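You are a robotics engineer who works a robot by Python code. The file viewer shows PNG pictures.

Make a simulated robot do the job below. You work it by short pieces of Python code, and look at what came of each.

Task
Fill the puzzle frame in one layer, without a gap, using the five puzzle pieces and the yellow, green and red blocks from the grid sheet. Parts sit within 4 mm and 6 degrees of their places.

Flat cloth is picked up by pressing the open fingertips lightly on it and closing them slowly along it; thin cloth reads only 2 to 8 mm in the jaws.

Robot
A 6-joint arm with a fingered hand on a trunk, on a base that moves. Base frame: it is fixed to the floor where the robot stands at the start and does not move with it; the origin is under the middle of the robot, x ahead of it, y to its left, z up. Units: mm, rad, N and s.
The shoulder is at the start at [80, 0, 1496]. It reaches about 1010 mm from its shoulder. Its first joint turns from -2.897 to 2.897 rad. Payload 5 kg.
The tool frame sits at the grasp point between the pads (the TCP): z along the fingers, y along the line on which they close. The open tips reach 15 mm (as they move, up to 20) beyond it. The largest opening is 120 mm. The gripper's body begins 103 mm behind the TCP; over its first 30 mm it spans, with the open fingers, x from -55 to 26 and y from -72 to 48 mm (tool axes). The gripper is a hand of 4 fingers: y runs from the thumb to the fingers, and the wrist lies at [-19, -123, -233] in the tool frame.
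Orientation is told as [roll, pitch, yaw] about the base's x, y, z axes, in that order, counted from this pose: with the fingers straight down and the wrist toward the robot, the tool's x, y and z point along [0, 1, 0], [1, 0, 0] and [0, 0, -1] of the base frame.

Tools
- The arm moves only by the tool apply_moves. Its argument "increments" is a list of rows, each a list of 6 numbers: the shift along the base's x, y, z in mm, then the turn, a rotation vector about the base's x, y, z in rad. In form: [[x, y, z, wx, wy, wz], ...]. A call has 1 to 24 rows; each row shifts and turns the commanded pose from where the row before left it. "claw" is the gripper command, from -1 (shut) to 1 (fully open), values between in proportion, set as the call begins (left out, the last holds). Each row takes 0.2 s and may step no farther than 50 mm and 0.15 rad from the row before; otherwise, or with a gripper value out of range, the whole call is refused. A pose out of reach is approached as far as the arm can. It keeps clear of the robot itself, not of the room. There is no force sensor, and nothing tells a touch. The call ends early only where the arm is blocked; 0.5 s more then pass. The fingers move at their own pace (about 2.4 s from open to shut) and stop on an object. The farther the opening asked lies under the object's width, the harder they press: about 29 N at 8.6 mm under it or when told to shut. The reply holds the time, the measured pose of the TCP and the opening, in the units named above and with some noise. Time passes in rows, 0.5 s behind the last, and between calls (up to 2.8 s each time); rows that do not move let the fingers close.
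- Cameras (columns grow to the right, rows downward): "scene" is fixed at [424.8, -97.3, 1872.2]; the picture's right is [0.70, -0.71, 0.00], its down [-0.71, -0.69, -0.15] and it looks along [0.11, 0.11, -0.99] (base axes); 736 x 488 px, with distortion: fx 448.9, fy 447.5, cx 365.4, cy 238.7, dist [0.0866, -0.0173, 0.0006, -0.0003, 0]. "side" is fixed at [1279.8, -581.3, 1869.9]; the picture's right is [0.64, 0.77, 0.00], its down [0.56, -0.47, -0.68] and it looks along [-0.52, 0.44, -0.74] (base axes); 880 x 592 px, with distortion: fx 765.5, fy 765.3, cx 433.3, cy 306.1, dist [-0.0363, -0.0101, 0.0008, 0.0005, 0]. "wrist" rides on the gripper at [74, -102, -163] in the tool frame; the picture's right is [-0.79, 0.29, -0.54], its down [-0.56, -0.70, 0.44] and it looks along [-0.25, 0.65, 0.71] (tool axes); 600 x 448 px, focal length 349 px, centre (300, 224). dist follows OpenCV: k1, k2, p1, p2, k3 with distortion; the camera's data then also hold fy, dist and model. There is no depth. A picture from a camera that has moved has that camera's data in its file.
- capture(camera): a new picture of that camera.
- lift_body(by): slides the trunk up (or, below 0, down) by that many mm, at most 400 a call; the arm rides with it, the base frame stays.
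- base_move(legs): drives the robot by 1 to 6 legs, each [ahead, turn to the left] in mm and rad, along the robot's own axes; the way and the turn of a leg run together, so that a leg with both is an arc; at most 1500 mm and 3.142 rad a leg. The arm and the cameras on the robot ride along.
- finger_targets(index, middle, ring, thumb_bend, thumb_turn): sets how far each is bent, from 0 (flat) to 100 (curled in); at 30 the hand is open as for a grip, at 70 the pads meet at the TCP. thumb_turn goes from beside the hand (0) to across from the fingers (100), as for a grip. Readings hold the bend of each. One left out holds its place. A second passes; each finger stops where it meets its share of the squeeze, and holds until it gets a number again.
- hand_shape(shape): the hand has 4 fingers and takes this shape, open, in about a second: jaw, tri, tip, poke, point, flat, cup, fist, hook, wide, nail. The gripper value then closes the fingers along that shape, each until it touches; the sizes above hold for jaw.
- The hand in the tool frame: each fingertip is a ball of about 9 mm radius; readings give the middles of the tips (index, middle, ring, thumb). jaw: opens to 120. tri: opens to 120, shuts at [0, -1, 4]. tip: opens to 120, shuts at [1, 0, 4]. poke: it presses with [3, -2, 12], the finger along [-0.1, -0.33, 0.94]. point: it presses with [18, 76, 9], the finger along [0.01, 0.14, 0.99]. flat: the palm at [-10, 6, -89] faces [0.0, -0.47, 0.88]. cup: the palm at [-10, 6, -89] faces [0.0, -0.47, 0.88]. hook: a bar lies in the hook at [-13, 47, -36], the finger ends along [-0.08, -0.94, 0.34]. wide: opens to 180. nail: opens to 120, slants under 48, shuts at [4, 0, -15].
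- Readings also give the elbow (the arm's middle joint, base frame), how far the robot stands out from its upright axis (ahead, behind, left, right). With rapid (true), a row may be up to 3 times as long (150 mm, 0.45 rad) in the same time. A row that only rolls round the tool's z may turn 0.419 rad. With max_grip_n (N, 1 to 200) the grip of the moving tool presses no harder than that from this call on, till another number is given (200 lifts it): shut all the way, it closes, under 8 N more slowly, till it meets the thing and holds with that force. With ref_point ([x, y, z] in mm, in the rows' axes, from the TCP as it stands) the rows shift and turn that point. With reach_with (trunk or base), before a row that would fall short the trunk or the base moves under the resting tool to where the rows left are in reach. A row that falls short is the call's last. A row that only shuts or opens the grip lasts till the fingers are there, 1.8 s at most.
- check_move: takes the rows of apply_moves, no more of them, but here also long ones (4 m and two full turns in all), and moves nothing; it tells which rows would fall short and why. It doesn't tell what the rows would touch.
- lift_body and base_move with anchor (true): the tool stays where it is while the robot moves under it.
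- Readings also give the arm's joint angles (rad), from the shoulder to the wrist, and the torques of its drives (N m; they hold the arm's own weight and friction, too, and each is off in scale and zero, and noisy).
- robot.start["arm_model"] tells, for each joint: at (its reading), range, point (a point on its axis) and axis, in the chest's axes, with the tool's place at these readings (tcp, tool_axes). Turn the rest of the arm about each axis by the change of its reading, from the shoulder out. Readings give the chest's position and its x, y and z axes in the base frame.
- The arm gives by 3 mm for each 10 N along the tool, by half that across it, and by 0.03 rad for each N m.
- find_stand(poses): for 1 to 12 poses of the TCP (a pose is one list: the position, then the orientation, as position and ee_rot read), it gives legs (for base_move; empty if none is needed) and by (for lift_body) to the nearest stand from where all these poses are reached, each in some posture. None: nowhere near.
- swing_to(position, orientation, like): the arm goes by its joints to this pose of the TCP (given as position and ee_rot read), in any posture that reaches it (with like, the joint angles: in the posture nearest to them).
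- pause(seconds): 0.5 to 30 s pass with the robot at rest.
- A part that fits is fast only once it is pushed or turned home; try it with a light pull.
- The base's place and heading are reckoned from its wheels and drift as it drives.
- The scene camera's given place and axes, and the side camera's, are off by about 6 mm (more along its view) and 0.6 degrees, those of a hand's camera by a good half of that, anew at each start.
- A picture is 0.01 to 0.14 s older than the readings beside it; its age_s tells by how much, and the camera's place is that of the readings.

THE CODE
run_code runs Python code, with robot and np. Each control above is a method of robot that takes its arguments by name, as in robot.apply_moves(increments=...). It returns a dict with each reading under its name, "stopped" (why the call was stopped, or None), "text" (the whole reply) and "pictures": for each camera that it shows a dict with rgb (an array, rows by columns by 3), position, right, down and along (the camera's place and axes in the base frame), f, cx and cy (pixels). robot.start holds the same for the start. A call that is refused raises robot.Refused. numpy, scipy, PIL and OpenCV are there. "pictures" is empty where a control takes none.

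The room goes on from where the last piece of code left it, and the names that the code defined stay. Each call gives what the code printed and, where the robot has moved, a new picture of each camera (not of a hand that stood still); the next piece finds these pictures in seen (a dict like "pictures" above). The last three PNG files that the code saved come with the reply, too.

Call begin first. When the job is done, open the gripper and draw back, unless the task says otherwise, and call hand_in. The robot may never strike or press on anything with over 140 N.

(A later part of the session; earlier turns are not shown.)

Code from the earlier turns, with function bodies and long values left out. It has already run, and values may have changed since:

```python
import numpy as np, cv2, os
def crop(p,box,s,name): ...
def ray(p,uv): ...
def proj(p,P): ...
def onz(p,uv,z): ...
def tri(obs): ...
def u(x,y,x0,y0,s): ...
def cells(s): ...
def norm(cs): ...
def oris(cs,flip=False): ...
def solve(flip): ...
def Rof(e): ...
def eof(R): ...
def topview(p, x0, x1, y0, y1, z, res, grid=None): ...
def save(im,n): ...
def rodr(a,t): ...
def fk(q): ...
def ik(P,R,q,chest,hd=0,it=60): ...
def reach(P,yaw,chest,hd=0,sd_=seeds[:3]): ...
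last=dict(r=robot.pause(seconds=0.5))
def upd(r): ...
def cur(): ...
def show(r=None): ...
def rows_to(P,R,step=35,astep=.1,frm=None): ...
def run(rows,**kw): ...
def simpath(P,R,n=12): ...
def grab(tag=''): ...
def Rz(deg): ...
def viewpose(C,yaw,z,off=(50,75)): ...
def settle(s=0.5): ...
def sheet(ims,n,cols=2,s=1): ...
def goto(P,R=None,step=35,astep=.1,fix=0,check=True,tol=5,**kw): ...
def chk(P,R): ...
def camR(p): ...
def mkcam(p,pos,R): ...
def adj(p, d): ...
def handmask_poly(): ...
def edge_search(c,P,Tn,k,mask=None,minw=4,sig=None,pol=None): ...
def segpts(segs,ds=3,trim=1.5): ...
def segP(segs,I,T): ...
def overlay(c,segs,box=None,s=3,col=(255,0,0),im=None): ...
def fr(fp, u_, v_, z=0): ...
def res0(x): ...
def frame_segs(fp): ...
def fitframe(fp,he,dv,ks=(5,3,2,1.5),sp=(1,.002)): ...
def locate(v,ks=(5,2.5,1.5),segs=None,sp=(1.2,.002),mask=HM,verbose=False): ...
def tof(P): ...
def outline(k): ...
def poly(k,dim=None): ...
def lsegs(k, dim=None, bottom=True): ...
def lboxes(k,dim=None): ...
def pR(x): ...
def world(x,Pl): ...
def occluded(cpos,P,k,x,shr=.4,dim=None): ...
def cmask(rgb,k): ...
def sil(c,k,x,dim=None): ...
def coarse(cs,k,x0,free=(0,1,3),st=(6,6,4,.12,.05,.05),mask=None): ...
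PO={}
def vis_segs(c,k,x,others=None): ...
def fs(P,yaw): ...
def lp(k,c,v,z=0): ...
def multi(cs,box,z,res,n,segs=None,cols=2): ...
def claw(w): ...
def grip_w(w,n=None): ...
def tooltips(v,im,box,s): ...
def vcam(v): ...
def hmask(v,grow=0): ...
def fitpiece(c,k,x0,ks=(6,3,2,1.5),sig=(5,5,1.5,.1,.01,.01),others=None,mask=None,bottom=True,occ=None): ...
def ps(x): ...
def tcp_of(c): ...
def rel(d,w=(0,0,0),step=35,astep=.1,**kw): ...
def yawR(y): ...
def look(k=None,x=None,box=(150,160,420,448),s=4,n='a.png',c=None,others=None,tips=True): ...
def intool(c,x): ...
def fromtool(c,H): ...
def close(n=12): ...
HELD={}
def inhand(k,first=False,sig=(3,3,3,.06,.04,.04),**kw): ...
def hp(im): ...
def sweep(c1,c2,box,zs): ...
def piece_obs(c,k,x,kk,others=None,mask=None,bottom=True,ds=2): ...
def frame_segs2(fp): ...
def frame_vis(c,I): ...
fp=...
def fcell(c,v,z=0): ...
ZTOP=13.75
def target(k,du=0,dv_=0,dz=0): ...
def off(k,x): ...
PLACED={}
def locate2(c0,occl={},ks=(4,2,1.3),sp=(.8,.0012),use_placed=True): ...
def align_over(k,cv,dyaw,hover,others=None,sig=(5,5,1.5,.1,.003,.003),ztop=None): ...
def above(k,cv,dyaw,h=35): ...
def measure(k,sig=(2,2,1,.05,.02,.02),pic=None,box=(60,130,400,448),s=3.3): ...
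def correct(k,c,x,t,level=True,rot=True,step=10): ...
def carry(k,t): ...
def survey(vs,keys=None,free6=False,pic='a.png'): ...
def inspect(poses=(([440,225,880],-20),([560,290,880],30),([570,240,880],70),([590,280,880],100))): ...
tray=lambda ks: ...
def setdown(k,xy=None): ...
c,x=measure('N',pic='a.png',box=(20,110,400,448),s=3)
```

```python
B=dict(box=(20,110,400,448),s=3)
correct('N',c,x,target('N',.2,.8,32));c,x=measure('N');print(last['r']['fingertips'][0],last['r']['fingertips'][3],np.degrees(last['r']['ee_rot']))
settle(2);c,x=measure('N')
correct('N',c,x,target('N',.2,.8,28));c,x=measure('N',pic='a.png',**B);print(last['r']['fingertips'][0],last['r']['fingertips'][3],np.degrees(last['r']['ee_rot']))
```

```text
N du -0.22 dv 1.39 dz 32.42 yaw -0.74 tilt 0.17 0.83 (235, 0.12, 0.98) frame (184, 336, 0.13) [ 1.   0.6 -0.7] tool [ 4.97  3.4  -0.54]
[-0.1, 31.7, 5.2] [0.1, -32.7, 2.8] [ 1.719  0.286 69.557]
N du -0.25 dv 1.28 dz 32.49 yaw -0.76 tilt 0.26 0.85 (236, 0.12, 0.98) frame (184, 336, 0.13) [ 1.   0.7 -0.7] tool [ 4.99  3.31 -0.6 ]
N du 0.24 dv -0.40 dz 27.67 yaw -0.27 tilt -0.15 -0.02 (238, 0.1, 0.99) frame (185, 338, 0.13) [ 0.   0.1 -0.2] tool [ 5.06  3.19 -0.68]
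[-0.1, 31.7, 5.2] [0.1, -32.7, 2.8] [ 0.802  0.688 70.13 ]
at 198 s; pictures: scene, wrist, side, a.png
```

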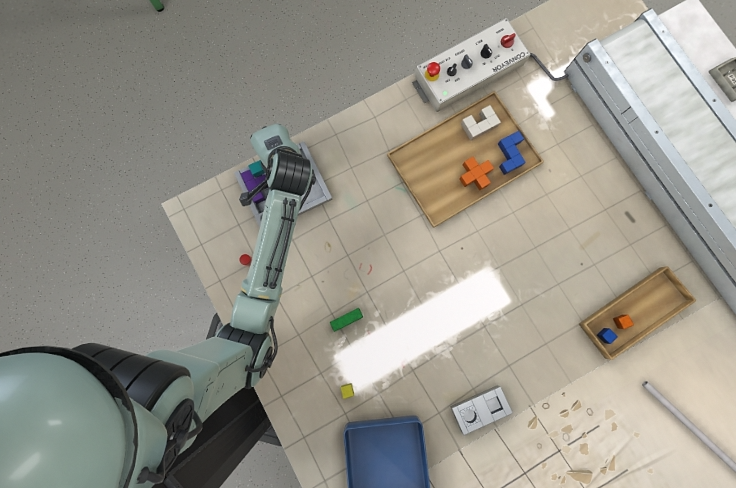

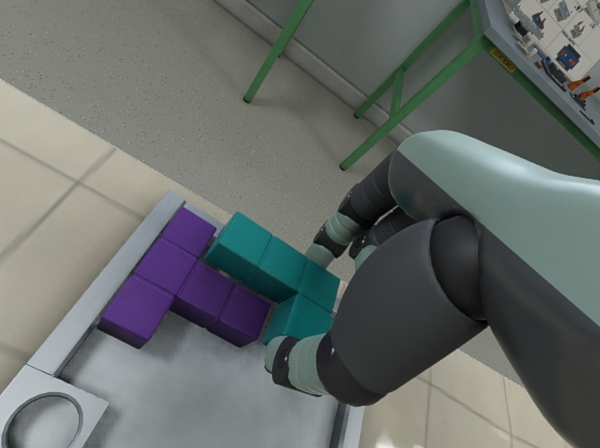

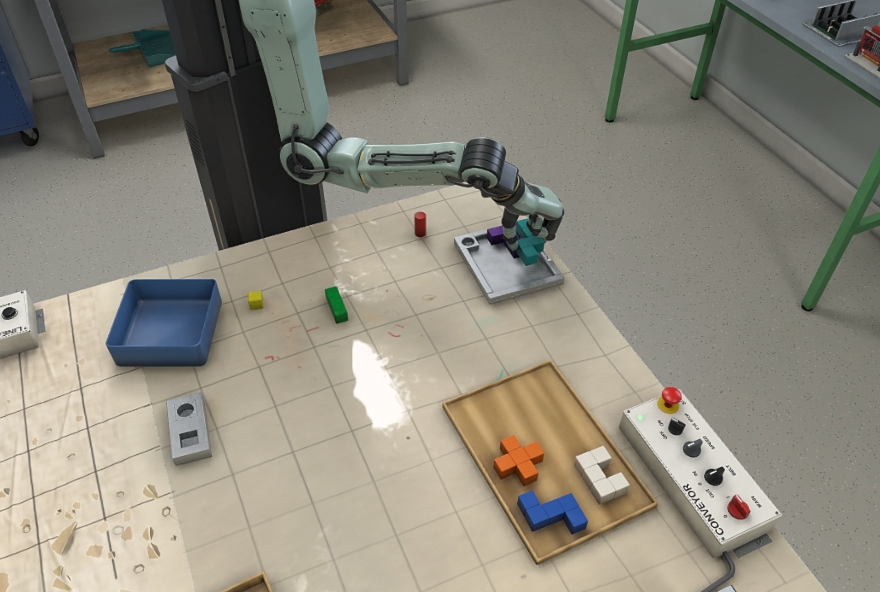

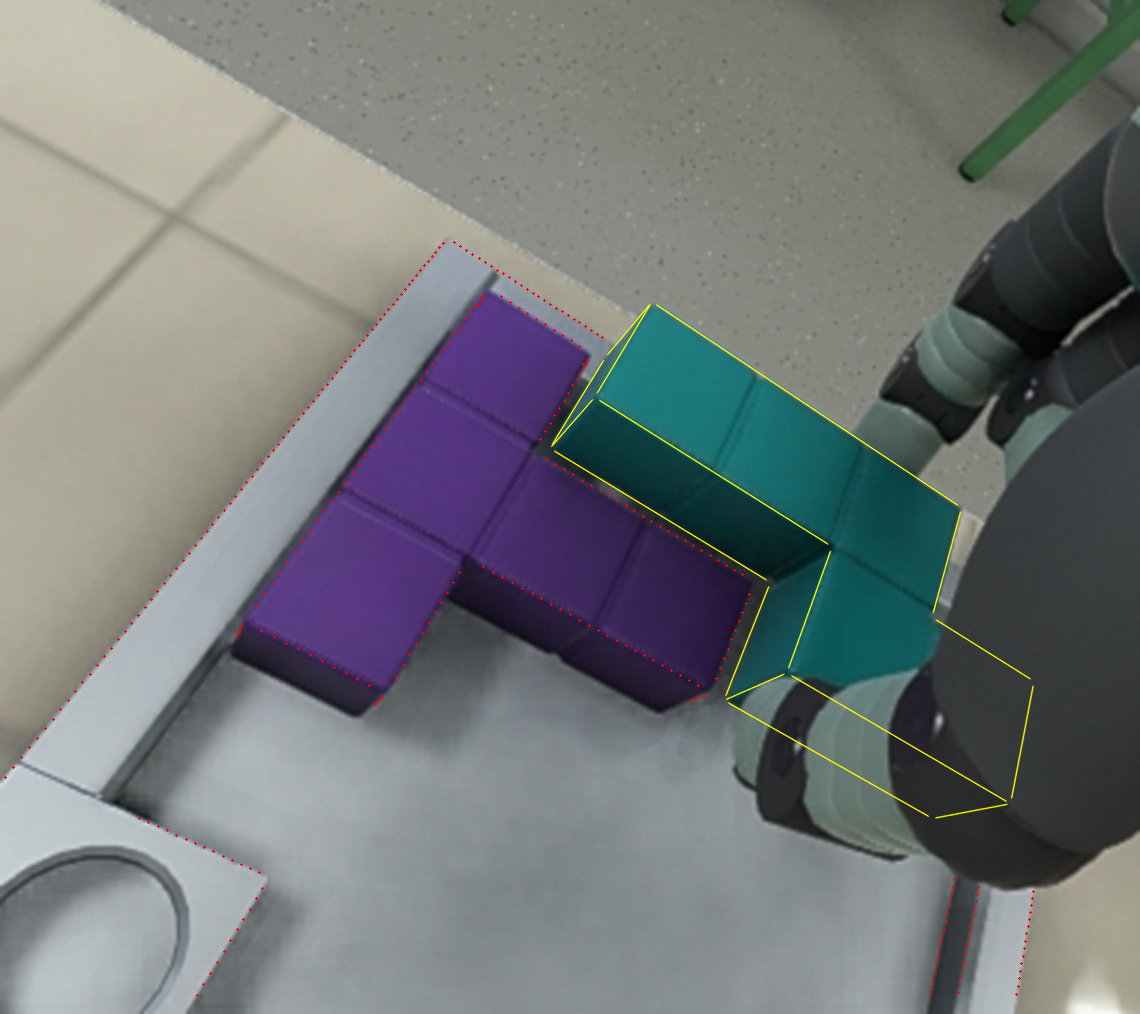

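```python
def fpoly(k,x,z=0):
    q=poly(k,[26.5,.75,25]);return np.array([tof(p)[:2] for p in world(x,np.c_[q,np.full(len(q),z)])])
def sdist(A,Bq):
    a=A.astype(np.float32).reshape(-1,1,2);b=Bq.astype(np.float32).reshape(-1,1,2)
    return min(min(-cv2.pointPolygonTest(a,(float(p[0]),float(p[1])),True) for p in Bq),min(-cv2.pointPolygonTest(b,(float(p[0]),float(p[1])),True) for p in A))
BLK=np.array([[0,0],[40.2,0],[40.2,40.13],[0,40.13]])
def gaps(k,x,P=None):
    P=PLACED if P is None else P;A=fpoly(k,x,-25);g={'c0':A[:,0].min()-13.65,'c5':173.6-A[:,0].max(),'r4':A[:,1].min()-13.7,'r0':146.85-A[:,1].max(),'blk':sdist(A,BLK)}
    for k2,x2 in P.items():
        if k2!=k:g[k2]=sdist(A,fpoly(k2,x2))
    return {a:round(float(b),2) for a,b in g.items() if b<5}
def step(k,du,dv_,dz,yaw=0,rot=False,level=False,st=3,pic=None,**kw):
    global c,x
    t=target(k,du,dv_,dz);t[3]+=np.radians(yaw);correct(k,c,x,t,level=level,rot=rot,step=st);c,x=measure(k,pic=pic,**kw);print('   gaps',gaps(k,x),'tcp z %.1f'%tcp_of(c)[0][2]);return x
print(gaps('N',x))
step('N',.2,.7,26.5)
if min(gaps('N',x).values())>.4:
    step('N',.2,.6,19,pic='a.png',**B)
```

```text
{'r0': 1.29, 'T': 0.2}
N du 0.96 dv 0.92 dz 26.98 yaw 0.02 tilt -0.41 0.12 (237, 0.13, 0.99) frame (182, 333, 0.13) [ 0.3  0.9 -0.5] tool [ 4.88  3.26 -0.84]
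   gaps {'r0': 0.33, 'T': 1.39} tcp z 839.1
at 200 s; pictures: scene, wrist, side
```

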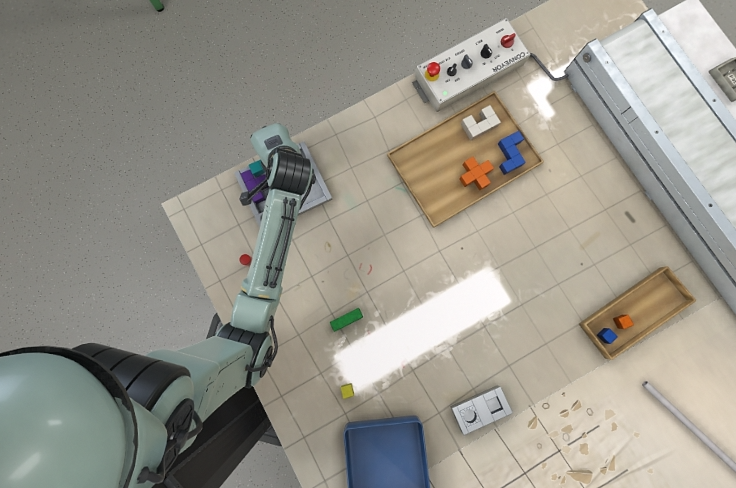

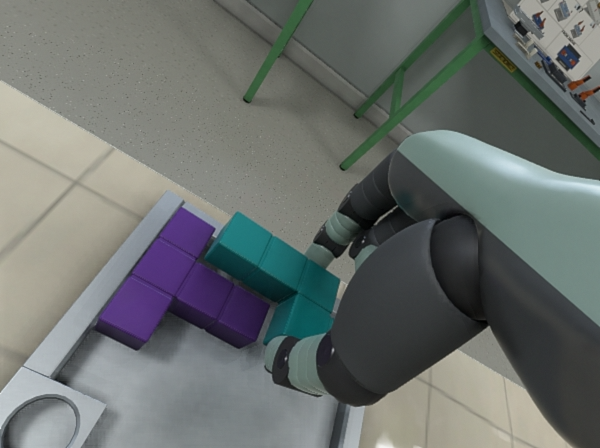

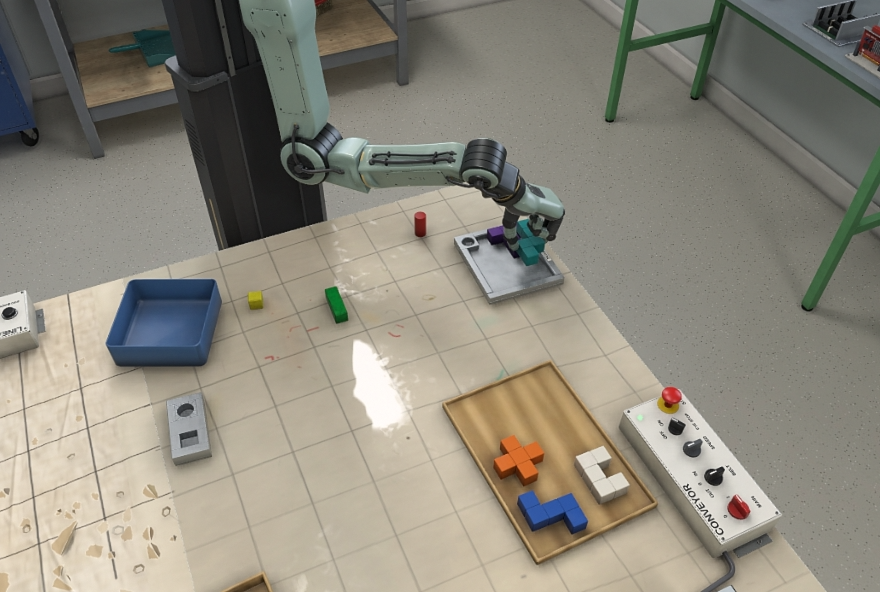

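```python
step('N',.5,.8,20);step('N',0,.3,13,pic='a.png',**B)
```

```text
N du -0.03 dv 0.52 dz 20.74 yaw -0.29 tilt -0.88 0.13 (173, 0.05, 0.99) frame (181, 333, 0.13) [1.  0.7 0.4] tool [ 5.1   2.93 -1.1 ]
   gaps {'r0': 0.67, 'T': 0.81} tcp z 832.6
N du 0.66 dv -0.38 dz 12.79 yaw -0.28 tilt -1.03 0.17 (154, 0.04, 0.99) frame (181, 333, 0.12) [ 0.5 -0.4 -1. ] tool [ 5.12  2.86 -1.28]
   gaps {'r0': 1.64, 'T': -0.15} tcp z 824.5
at 202 s; pictures: scene, wrist, side, a.png
```

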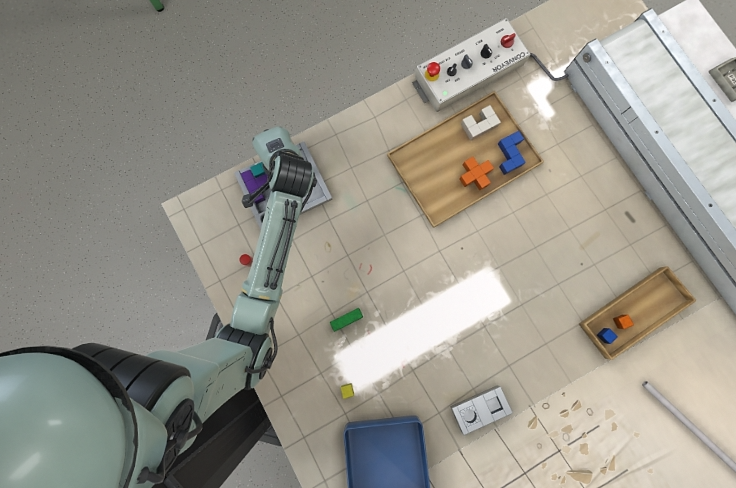

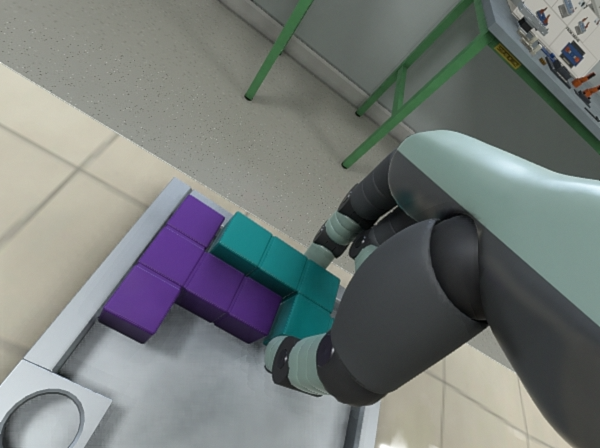

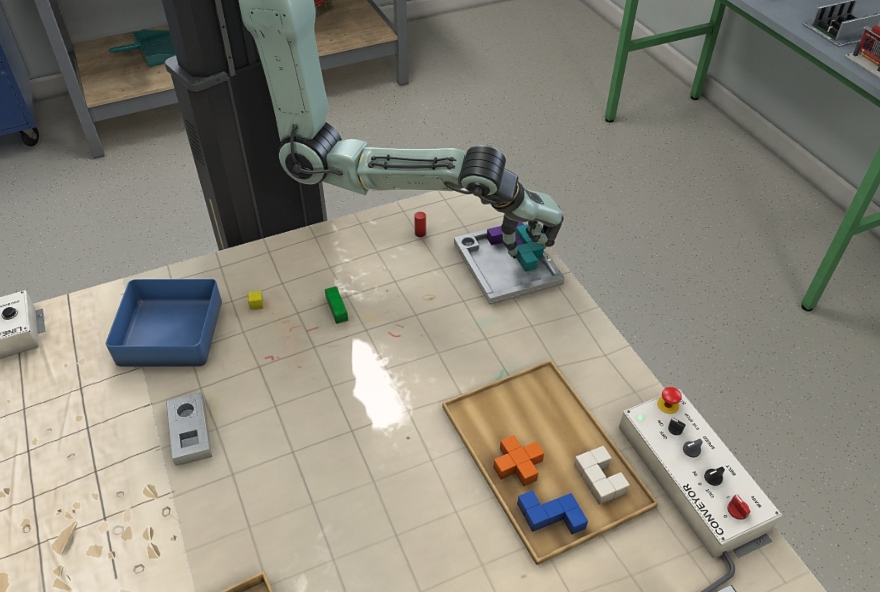

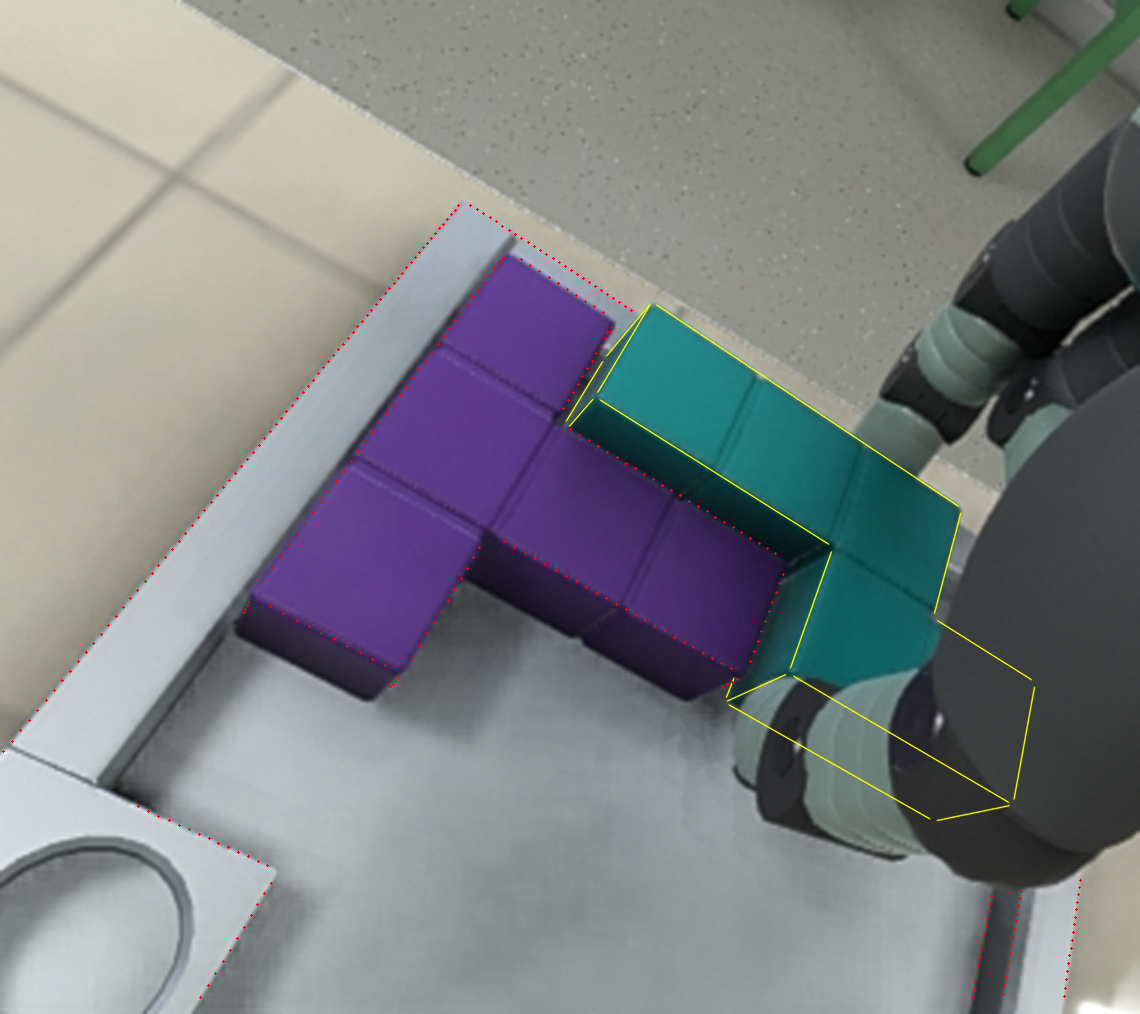

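```python
step('N',0,0,6);step('N',0,.1,2.5,st=2,pic='a.png',**B)
```

```text
N du -0.12 dv 0.76 dz 5.61 yaw -0.25 tilt -1.21 0.05 (143, 0.04, 0.98) frame (179, 328, 0.13) [ 0.6  0.4 -0.2] tool [ 5.11  2.9  -1.25]
   gaps {'r0': 0.62, 'T': 0.89} tcp z 817.3
N du -0.17 dv 0.85 dz 4.15 yaw -0.20 tilt -0.68 -0.10 (137, 0.05, 0.99) frame (180, 321, 0.12) [ 1.2 -0.4  0.4] tool [ 5.07  3.13 -1.24]
   gaps {'r0': 0.34, 'T': 1.21} tcp z 815.9
at 205 s; pictures: scene, wrist, side, a.png
```

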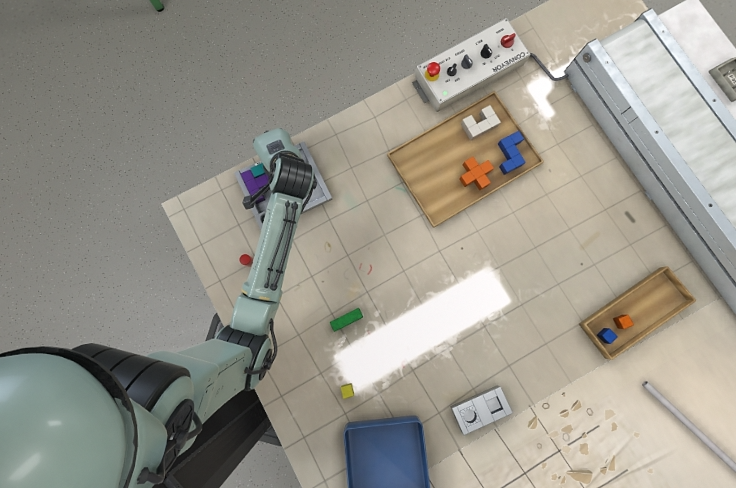

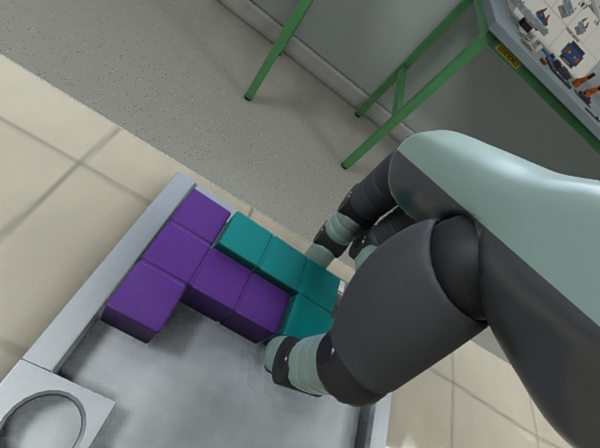

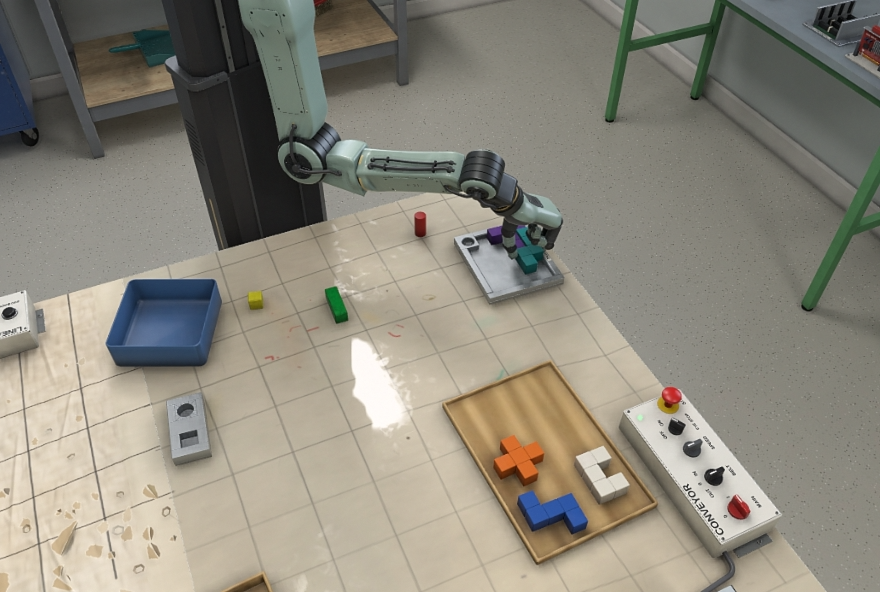

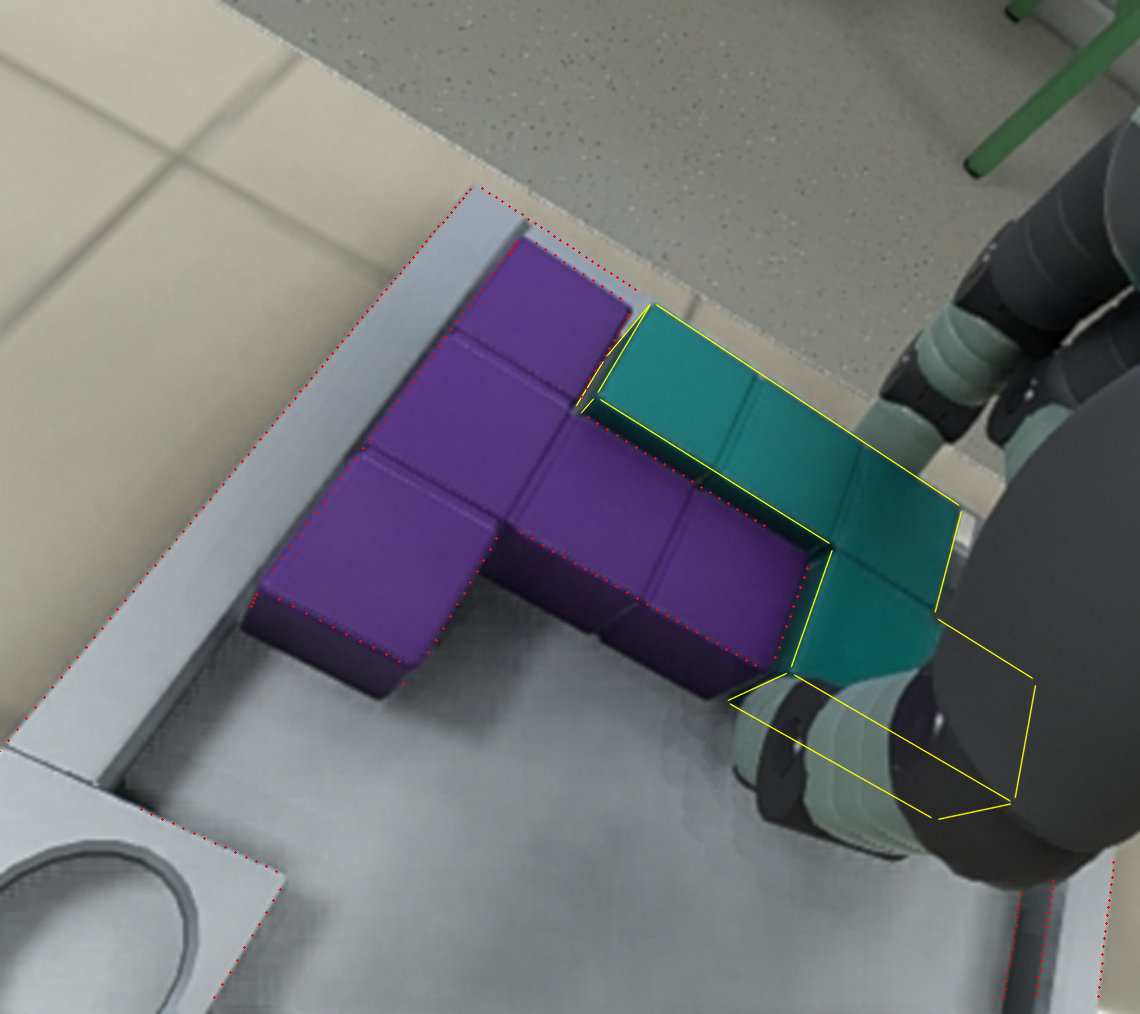

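```python
def release(k,w,up=1.5):
    global c,x
    if up: rel([0,0,up])
    run([[0.]*6]*3,max_grip_n=2);grip_w(w)
    HELD[k]=intool(c,np.r_[x[:2],fp[2]+ZTOP,x[3],0,0]);c,x=measure(k,sig=(2,2,2,.05,.02,.02));PLACED[k]=np.r_[x[:2],fp[2]+ZTOP,x[3],0,0]
    rel([0,0,12],step=4);rel([0,0,40],step=20)
release('N',59)
grip_w(36,12)
vs=inspect((([570,240,880],70),([590,280,880],100),([560,290,880],30),([450,235,880],-20)));X,cs=survey(vs,free6=True)
PLACED.update(survey(vs,pic=None)[0])
for k in PLACED: print(k,gaps(k,PLACED[k]))
```

```text
N du -0.25 dv -0.71 dz -0.37 yaw -0.33 tilt -0.65 0.18 (121, 0.08, 0.92) frame (183, 335, 0.18) [ 1.3  0.5 -0.1] tool [4.69 2.5  3.26]
T du -0.57 dv -0.04 dz 0.60 yaw -0.26 tilt -0.01 -2.38
N du -0.55 dv -0.70 dz -0.16 yaw -0.69 tilt -1.25 -0.18
cam corr (world) [[-0.1, 0.2, -0.8], [-0.3, -0.7, -0.3], [-1.4, 0.4, -0.4], [0.7, -0.4, -0.2]]
T du -0.48 dv -0.01 dz -0.14 yaw -0.20 tilt 0.00 -0.01
N du -0.52 dv -0.78 dz -0.17 yaw -0.52 tilt -0.07 -0.02
cam corr (world) [[-0.2, 0.0, -0.9], [-0.2, -0.8, -0.3], [-0.4, -0.1, 0.2], [0.7, -0.2, -0.2]]
T {'c0': 0.62, 'r0': 0.99, 'N': 0.93}
N {'r0': 1.4, 'T': 0.9}
at 222 s; pictures: scene, wrist, side, a.png
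```

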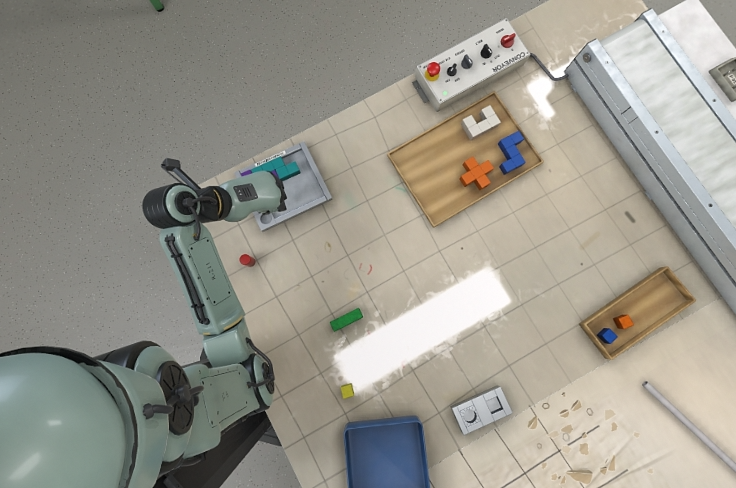

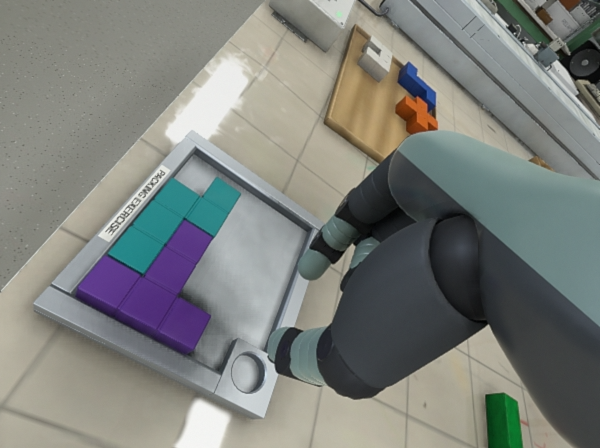

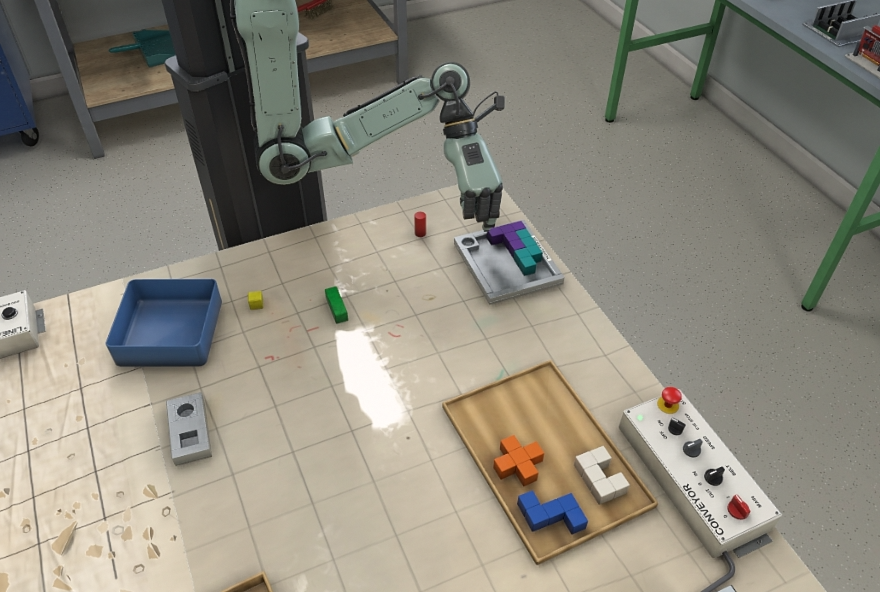

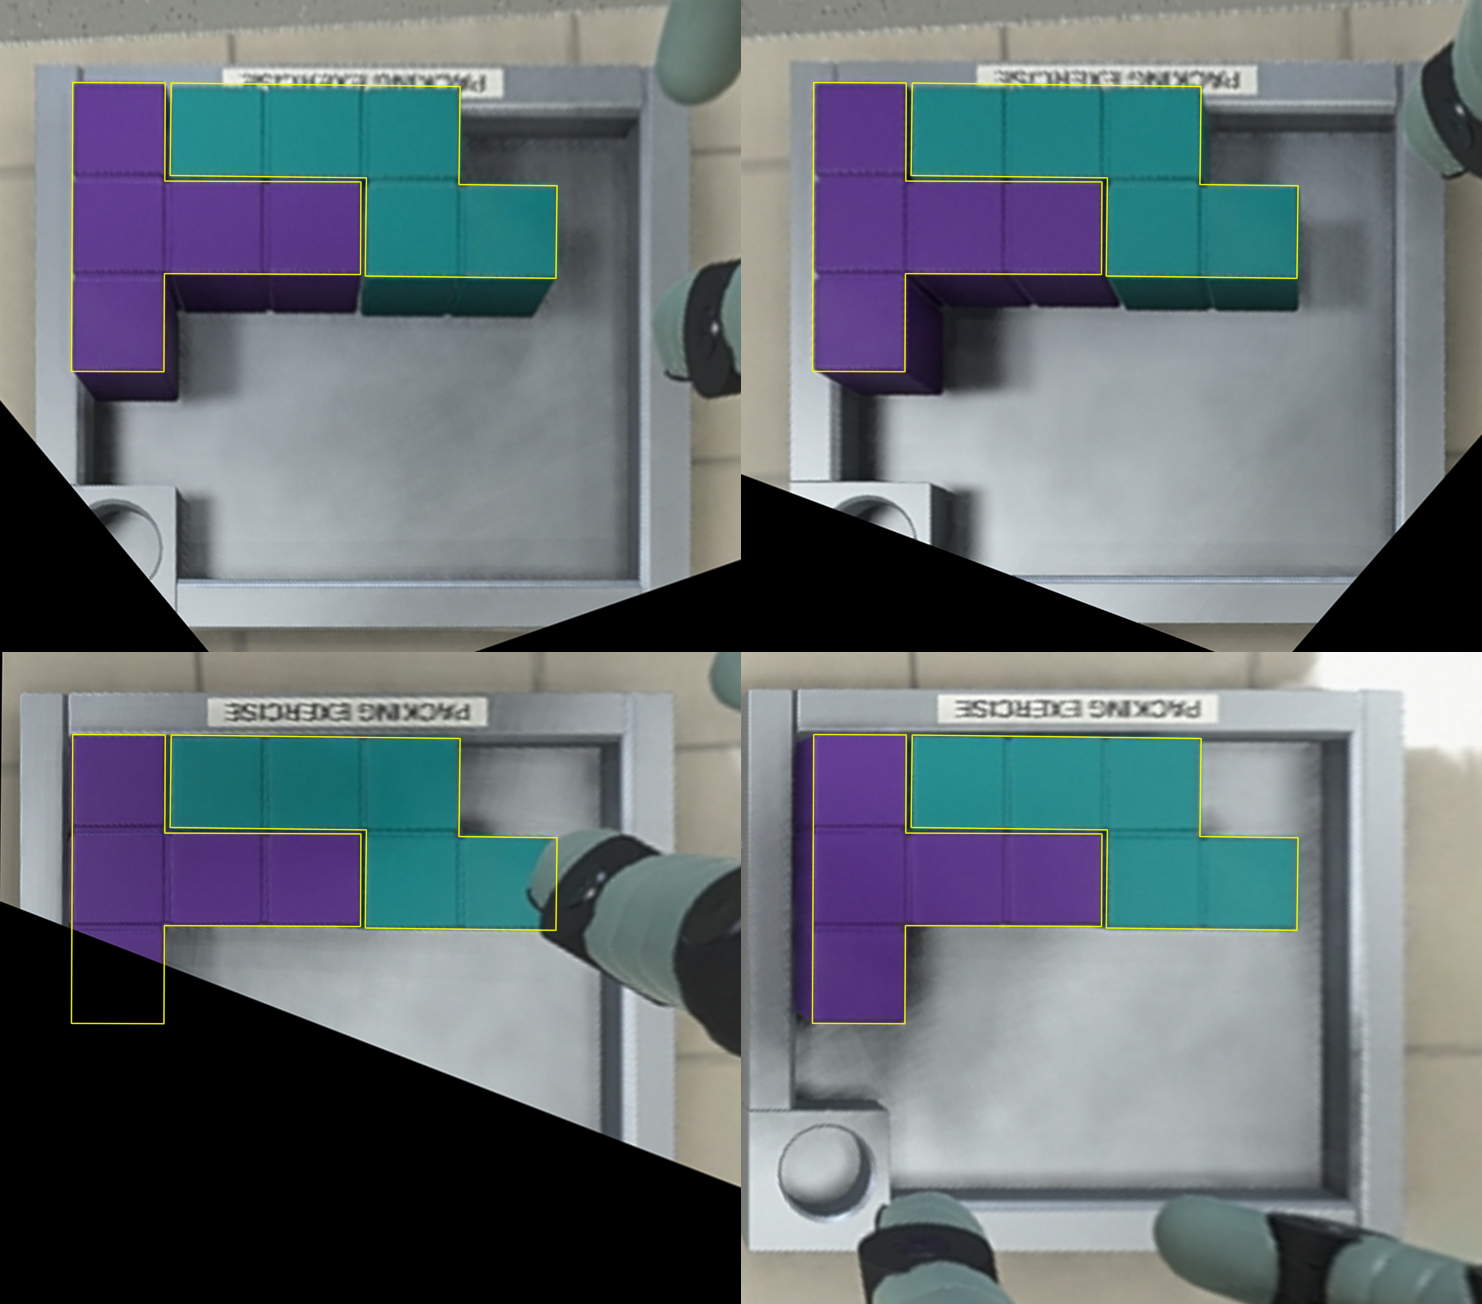

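```python
X,cs=survey(vs,free6=True,pic=None)
for c_ in cs[:2]:
    for k in 'TN': print(k,off(k,fitpiece(c_,k,PLACED[k],ks=(2,1.5),sig=(2,2,3,.05,.05,.05),others=PLACED,occ=lambda c,P:np.array([(lambda q:(q[2]<.5)and(q[0]<17 or q[1]>143))(tof(p)) for p in P]))),fitpiece.info)
crop(vs[1],(40,130,270,330),5,'a.png')
goto([640,150,890],-20);goto([800,30,890],-17)
upd(robot.lift_body(by=-90,anchor=True));grip_w(92)
above('U',(4.6,3),90,40);show()
align_over('U',(4.6,3),90,16,tray('ZX'),ztop=808.8)
look('U',PO['U'],box=(130,130,420,448),s=3,others=tray('ZX'),n='b.png');show()
```

```text
T du -0.48 dv -0.02 dz -0.10 yaw -0.27 tilt 0.05 -0.37
N du -0.54 dv -0.74 dz -0.09 yaw -0.60 tilt -1.32 -0.08
cam corr (world) [[-0.2, 0.1, -0.9], [-0.2, -0.7, -0.3], [-0.5, -0.1, 0.2], [0.7, -0.2, -0.3]]
T du -0.87 dv 0.76 dz -1.34 yaw -0.33 tilt 0.34 -0.66 (283, 0.06, 0.99)
N du -0.49 dv -0.47 dz -0.60 yaw 0.01 tilt -0.74 0.34 (307, 0.15, 0.96)
T du -0.84 dv 0.57 dz -0.89 yaw -0.16 tilt -0.14 -0.23 (310, 0.05, 0.99)
N du -0.71 dv -0.67 dz -0.55 yaw -0.21 tilt -0.15 -0.14 (353, 0.14, 0.97)
t 231.0 P [966.8, 25.0, 846.8] rot [ -0.06  -0.17 -17.13] w 94.0 q [-0.068, 0.747, 0.0, 0.995, -0.241, -1.138, 0.4] elb [500.8, 20.2, 1060.3] chest [117.5, 0.7, 1331.7]
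fit (967.55 24.71 810.43 | -107.09 | tilt -0.01 -0.00) (363, 0.09, 0.99) move [  1.4     0.15  -16.707] [0. 0. 0.]
t 232.3 P [967.7, 23.5, 831.3] rot [ -0.06  -0.17 -17.13] w 94.0 q [-0.068, 0.752, 0.0, 0.941, -0.246, -1.087, 0.414] elb [502.8, 17.7, 1060.9] chest [117.4, 0.7, 1331.7]
at 232 s; pictures: scene, wrist, side, a.png, b.png
```

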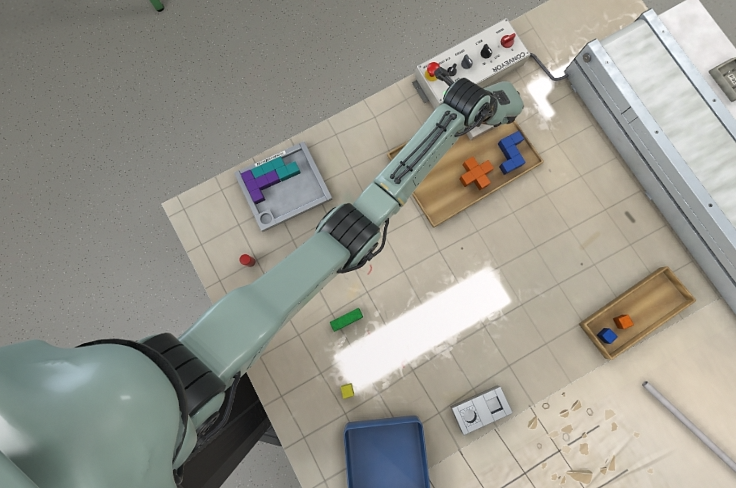

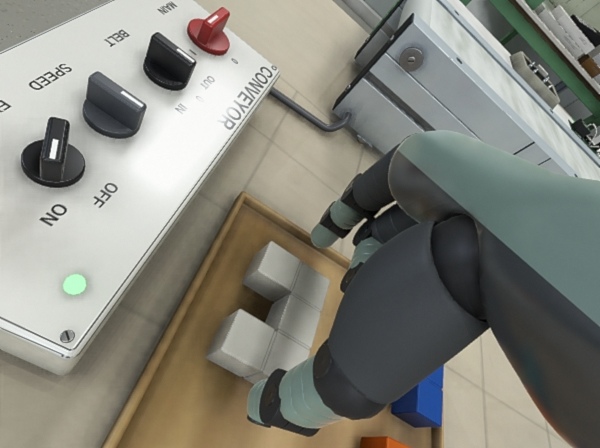

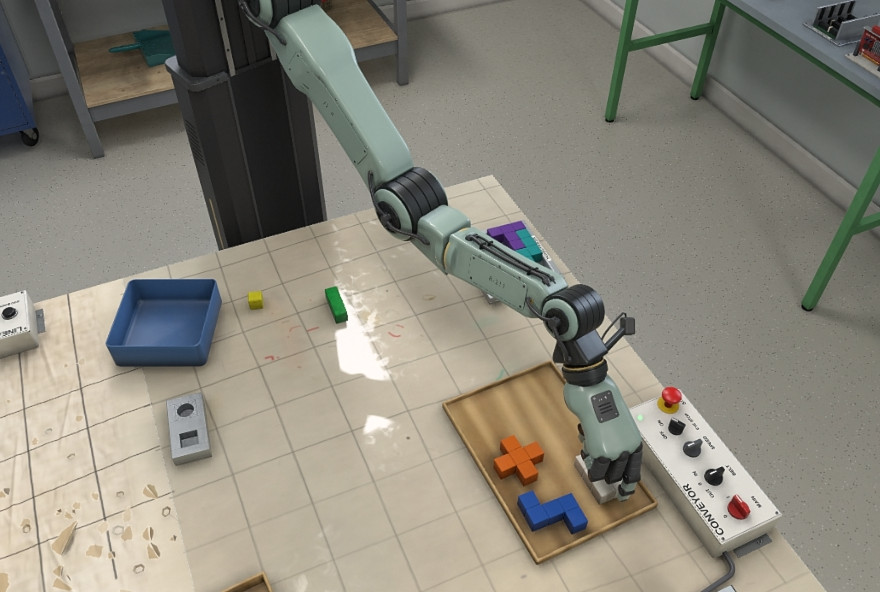

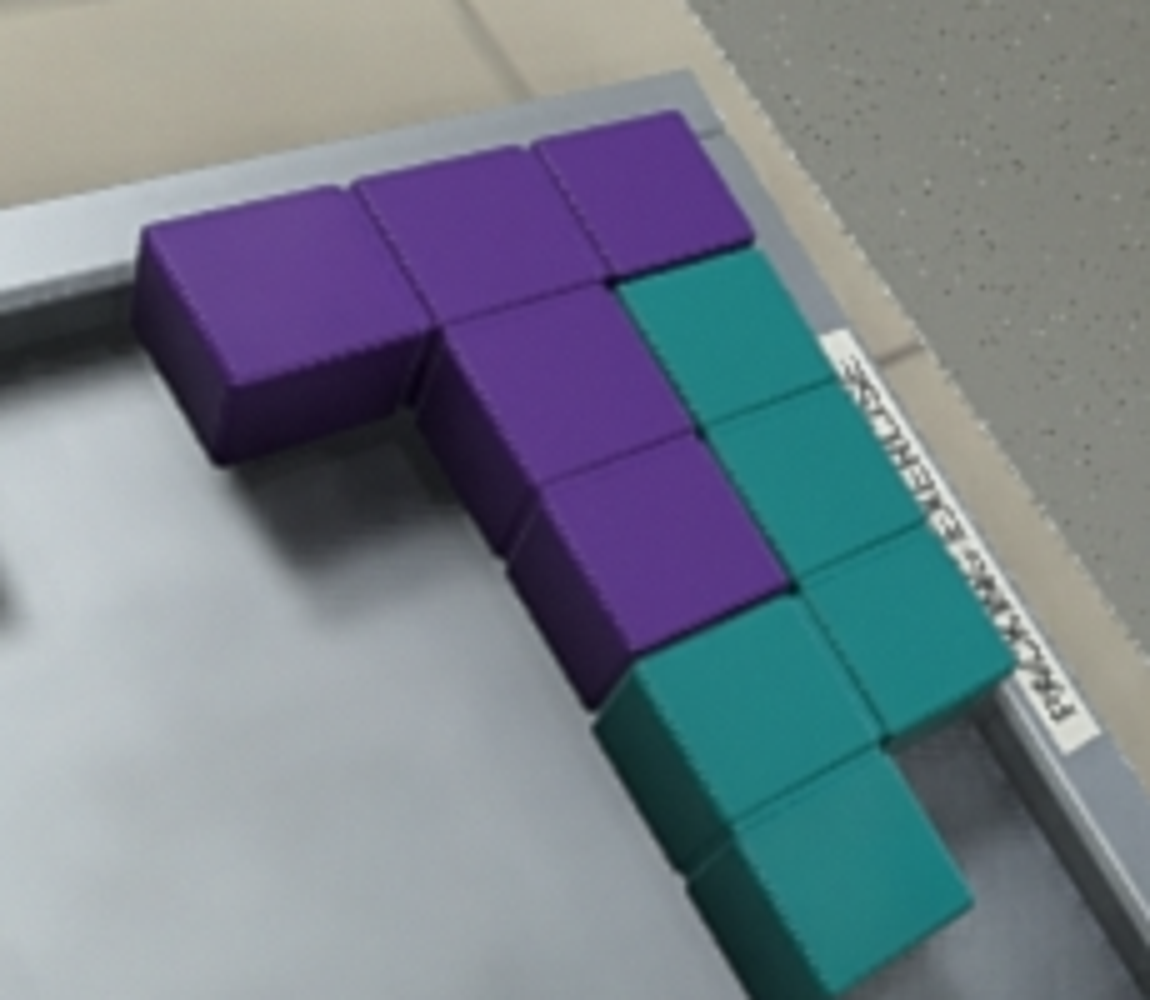

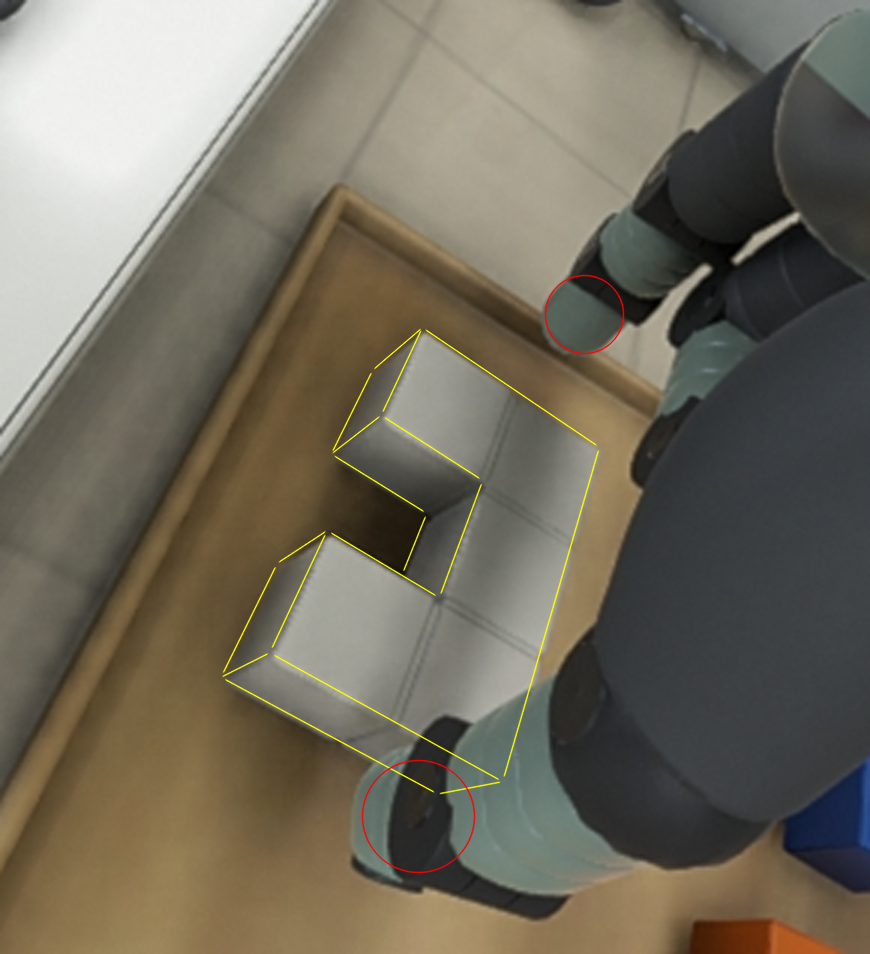

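```python
align_over('U',(4.63,3),90,-6.5,tray('ZX'),ztop=808.8)
close(15);c,x=inhand('U',True,sig=(3,3,1,.06,.02,.02),others=tray('ZX'));look('U',x,c=c,s=3);print(tcp_of(c)[0])
rel([0,0,8],step=4);rel([0,0,50],step=14);settle();c,x=inhand('U');look('U',x,c=c,s=3,n='b.png')
```

```text
fit (966.88 23.88 809.98 | -107.03 | tilt -0.02 -0.01) (347, 0.11, 0.99) move [ -0.604  -0.683 -23.56 ] [0. 0. 0.]
width 73.8 tips [-0.2, 47.1, 4.9] [-0.3, -45.8, 3.7]
held (970.22 23.85 810.05 | -107.52 | tilt -0.11 -0.20) (273, 0.08, 1.0) in tool [ 0.857  1.822 -2.914] w 73.8
[968.231  23.56  807.136]
held (969.96 23.47 870.09 | -107.29 | tilt 0.19 0.17) (273, 0.09, 0.99) in tool [ 0.835  1.816 -2.805] w 73.8
at 238 s; pictures: scene, wrist, side, a.png, b.png
```

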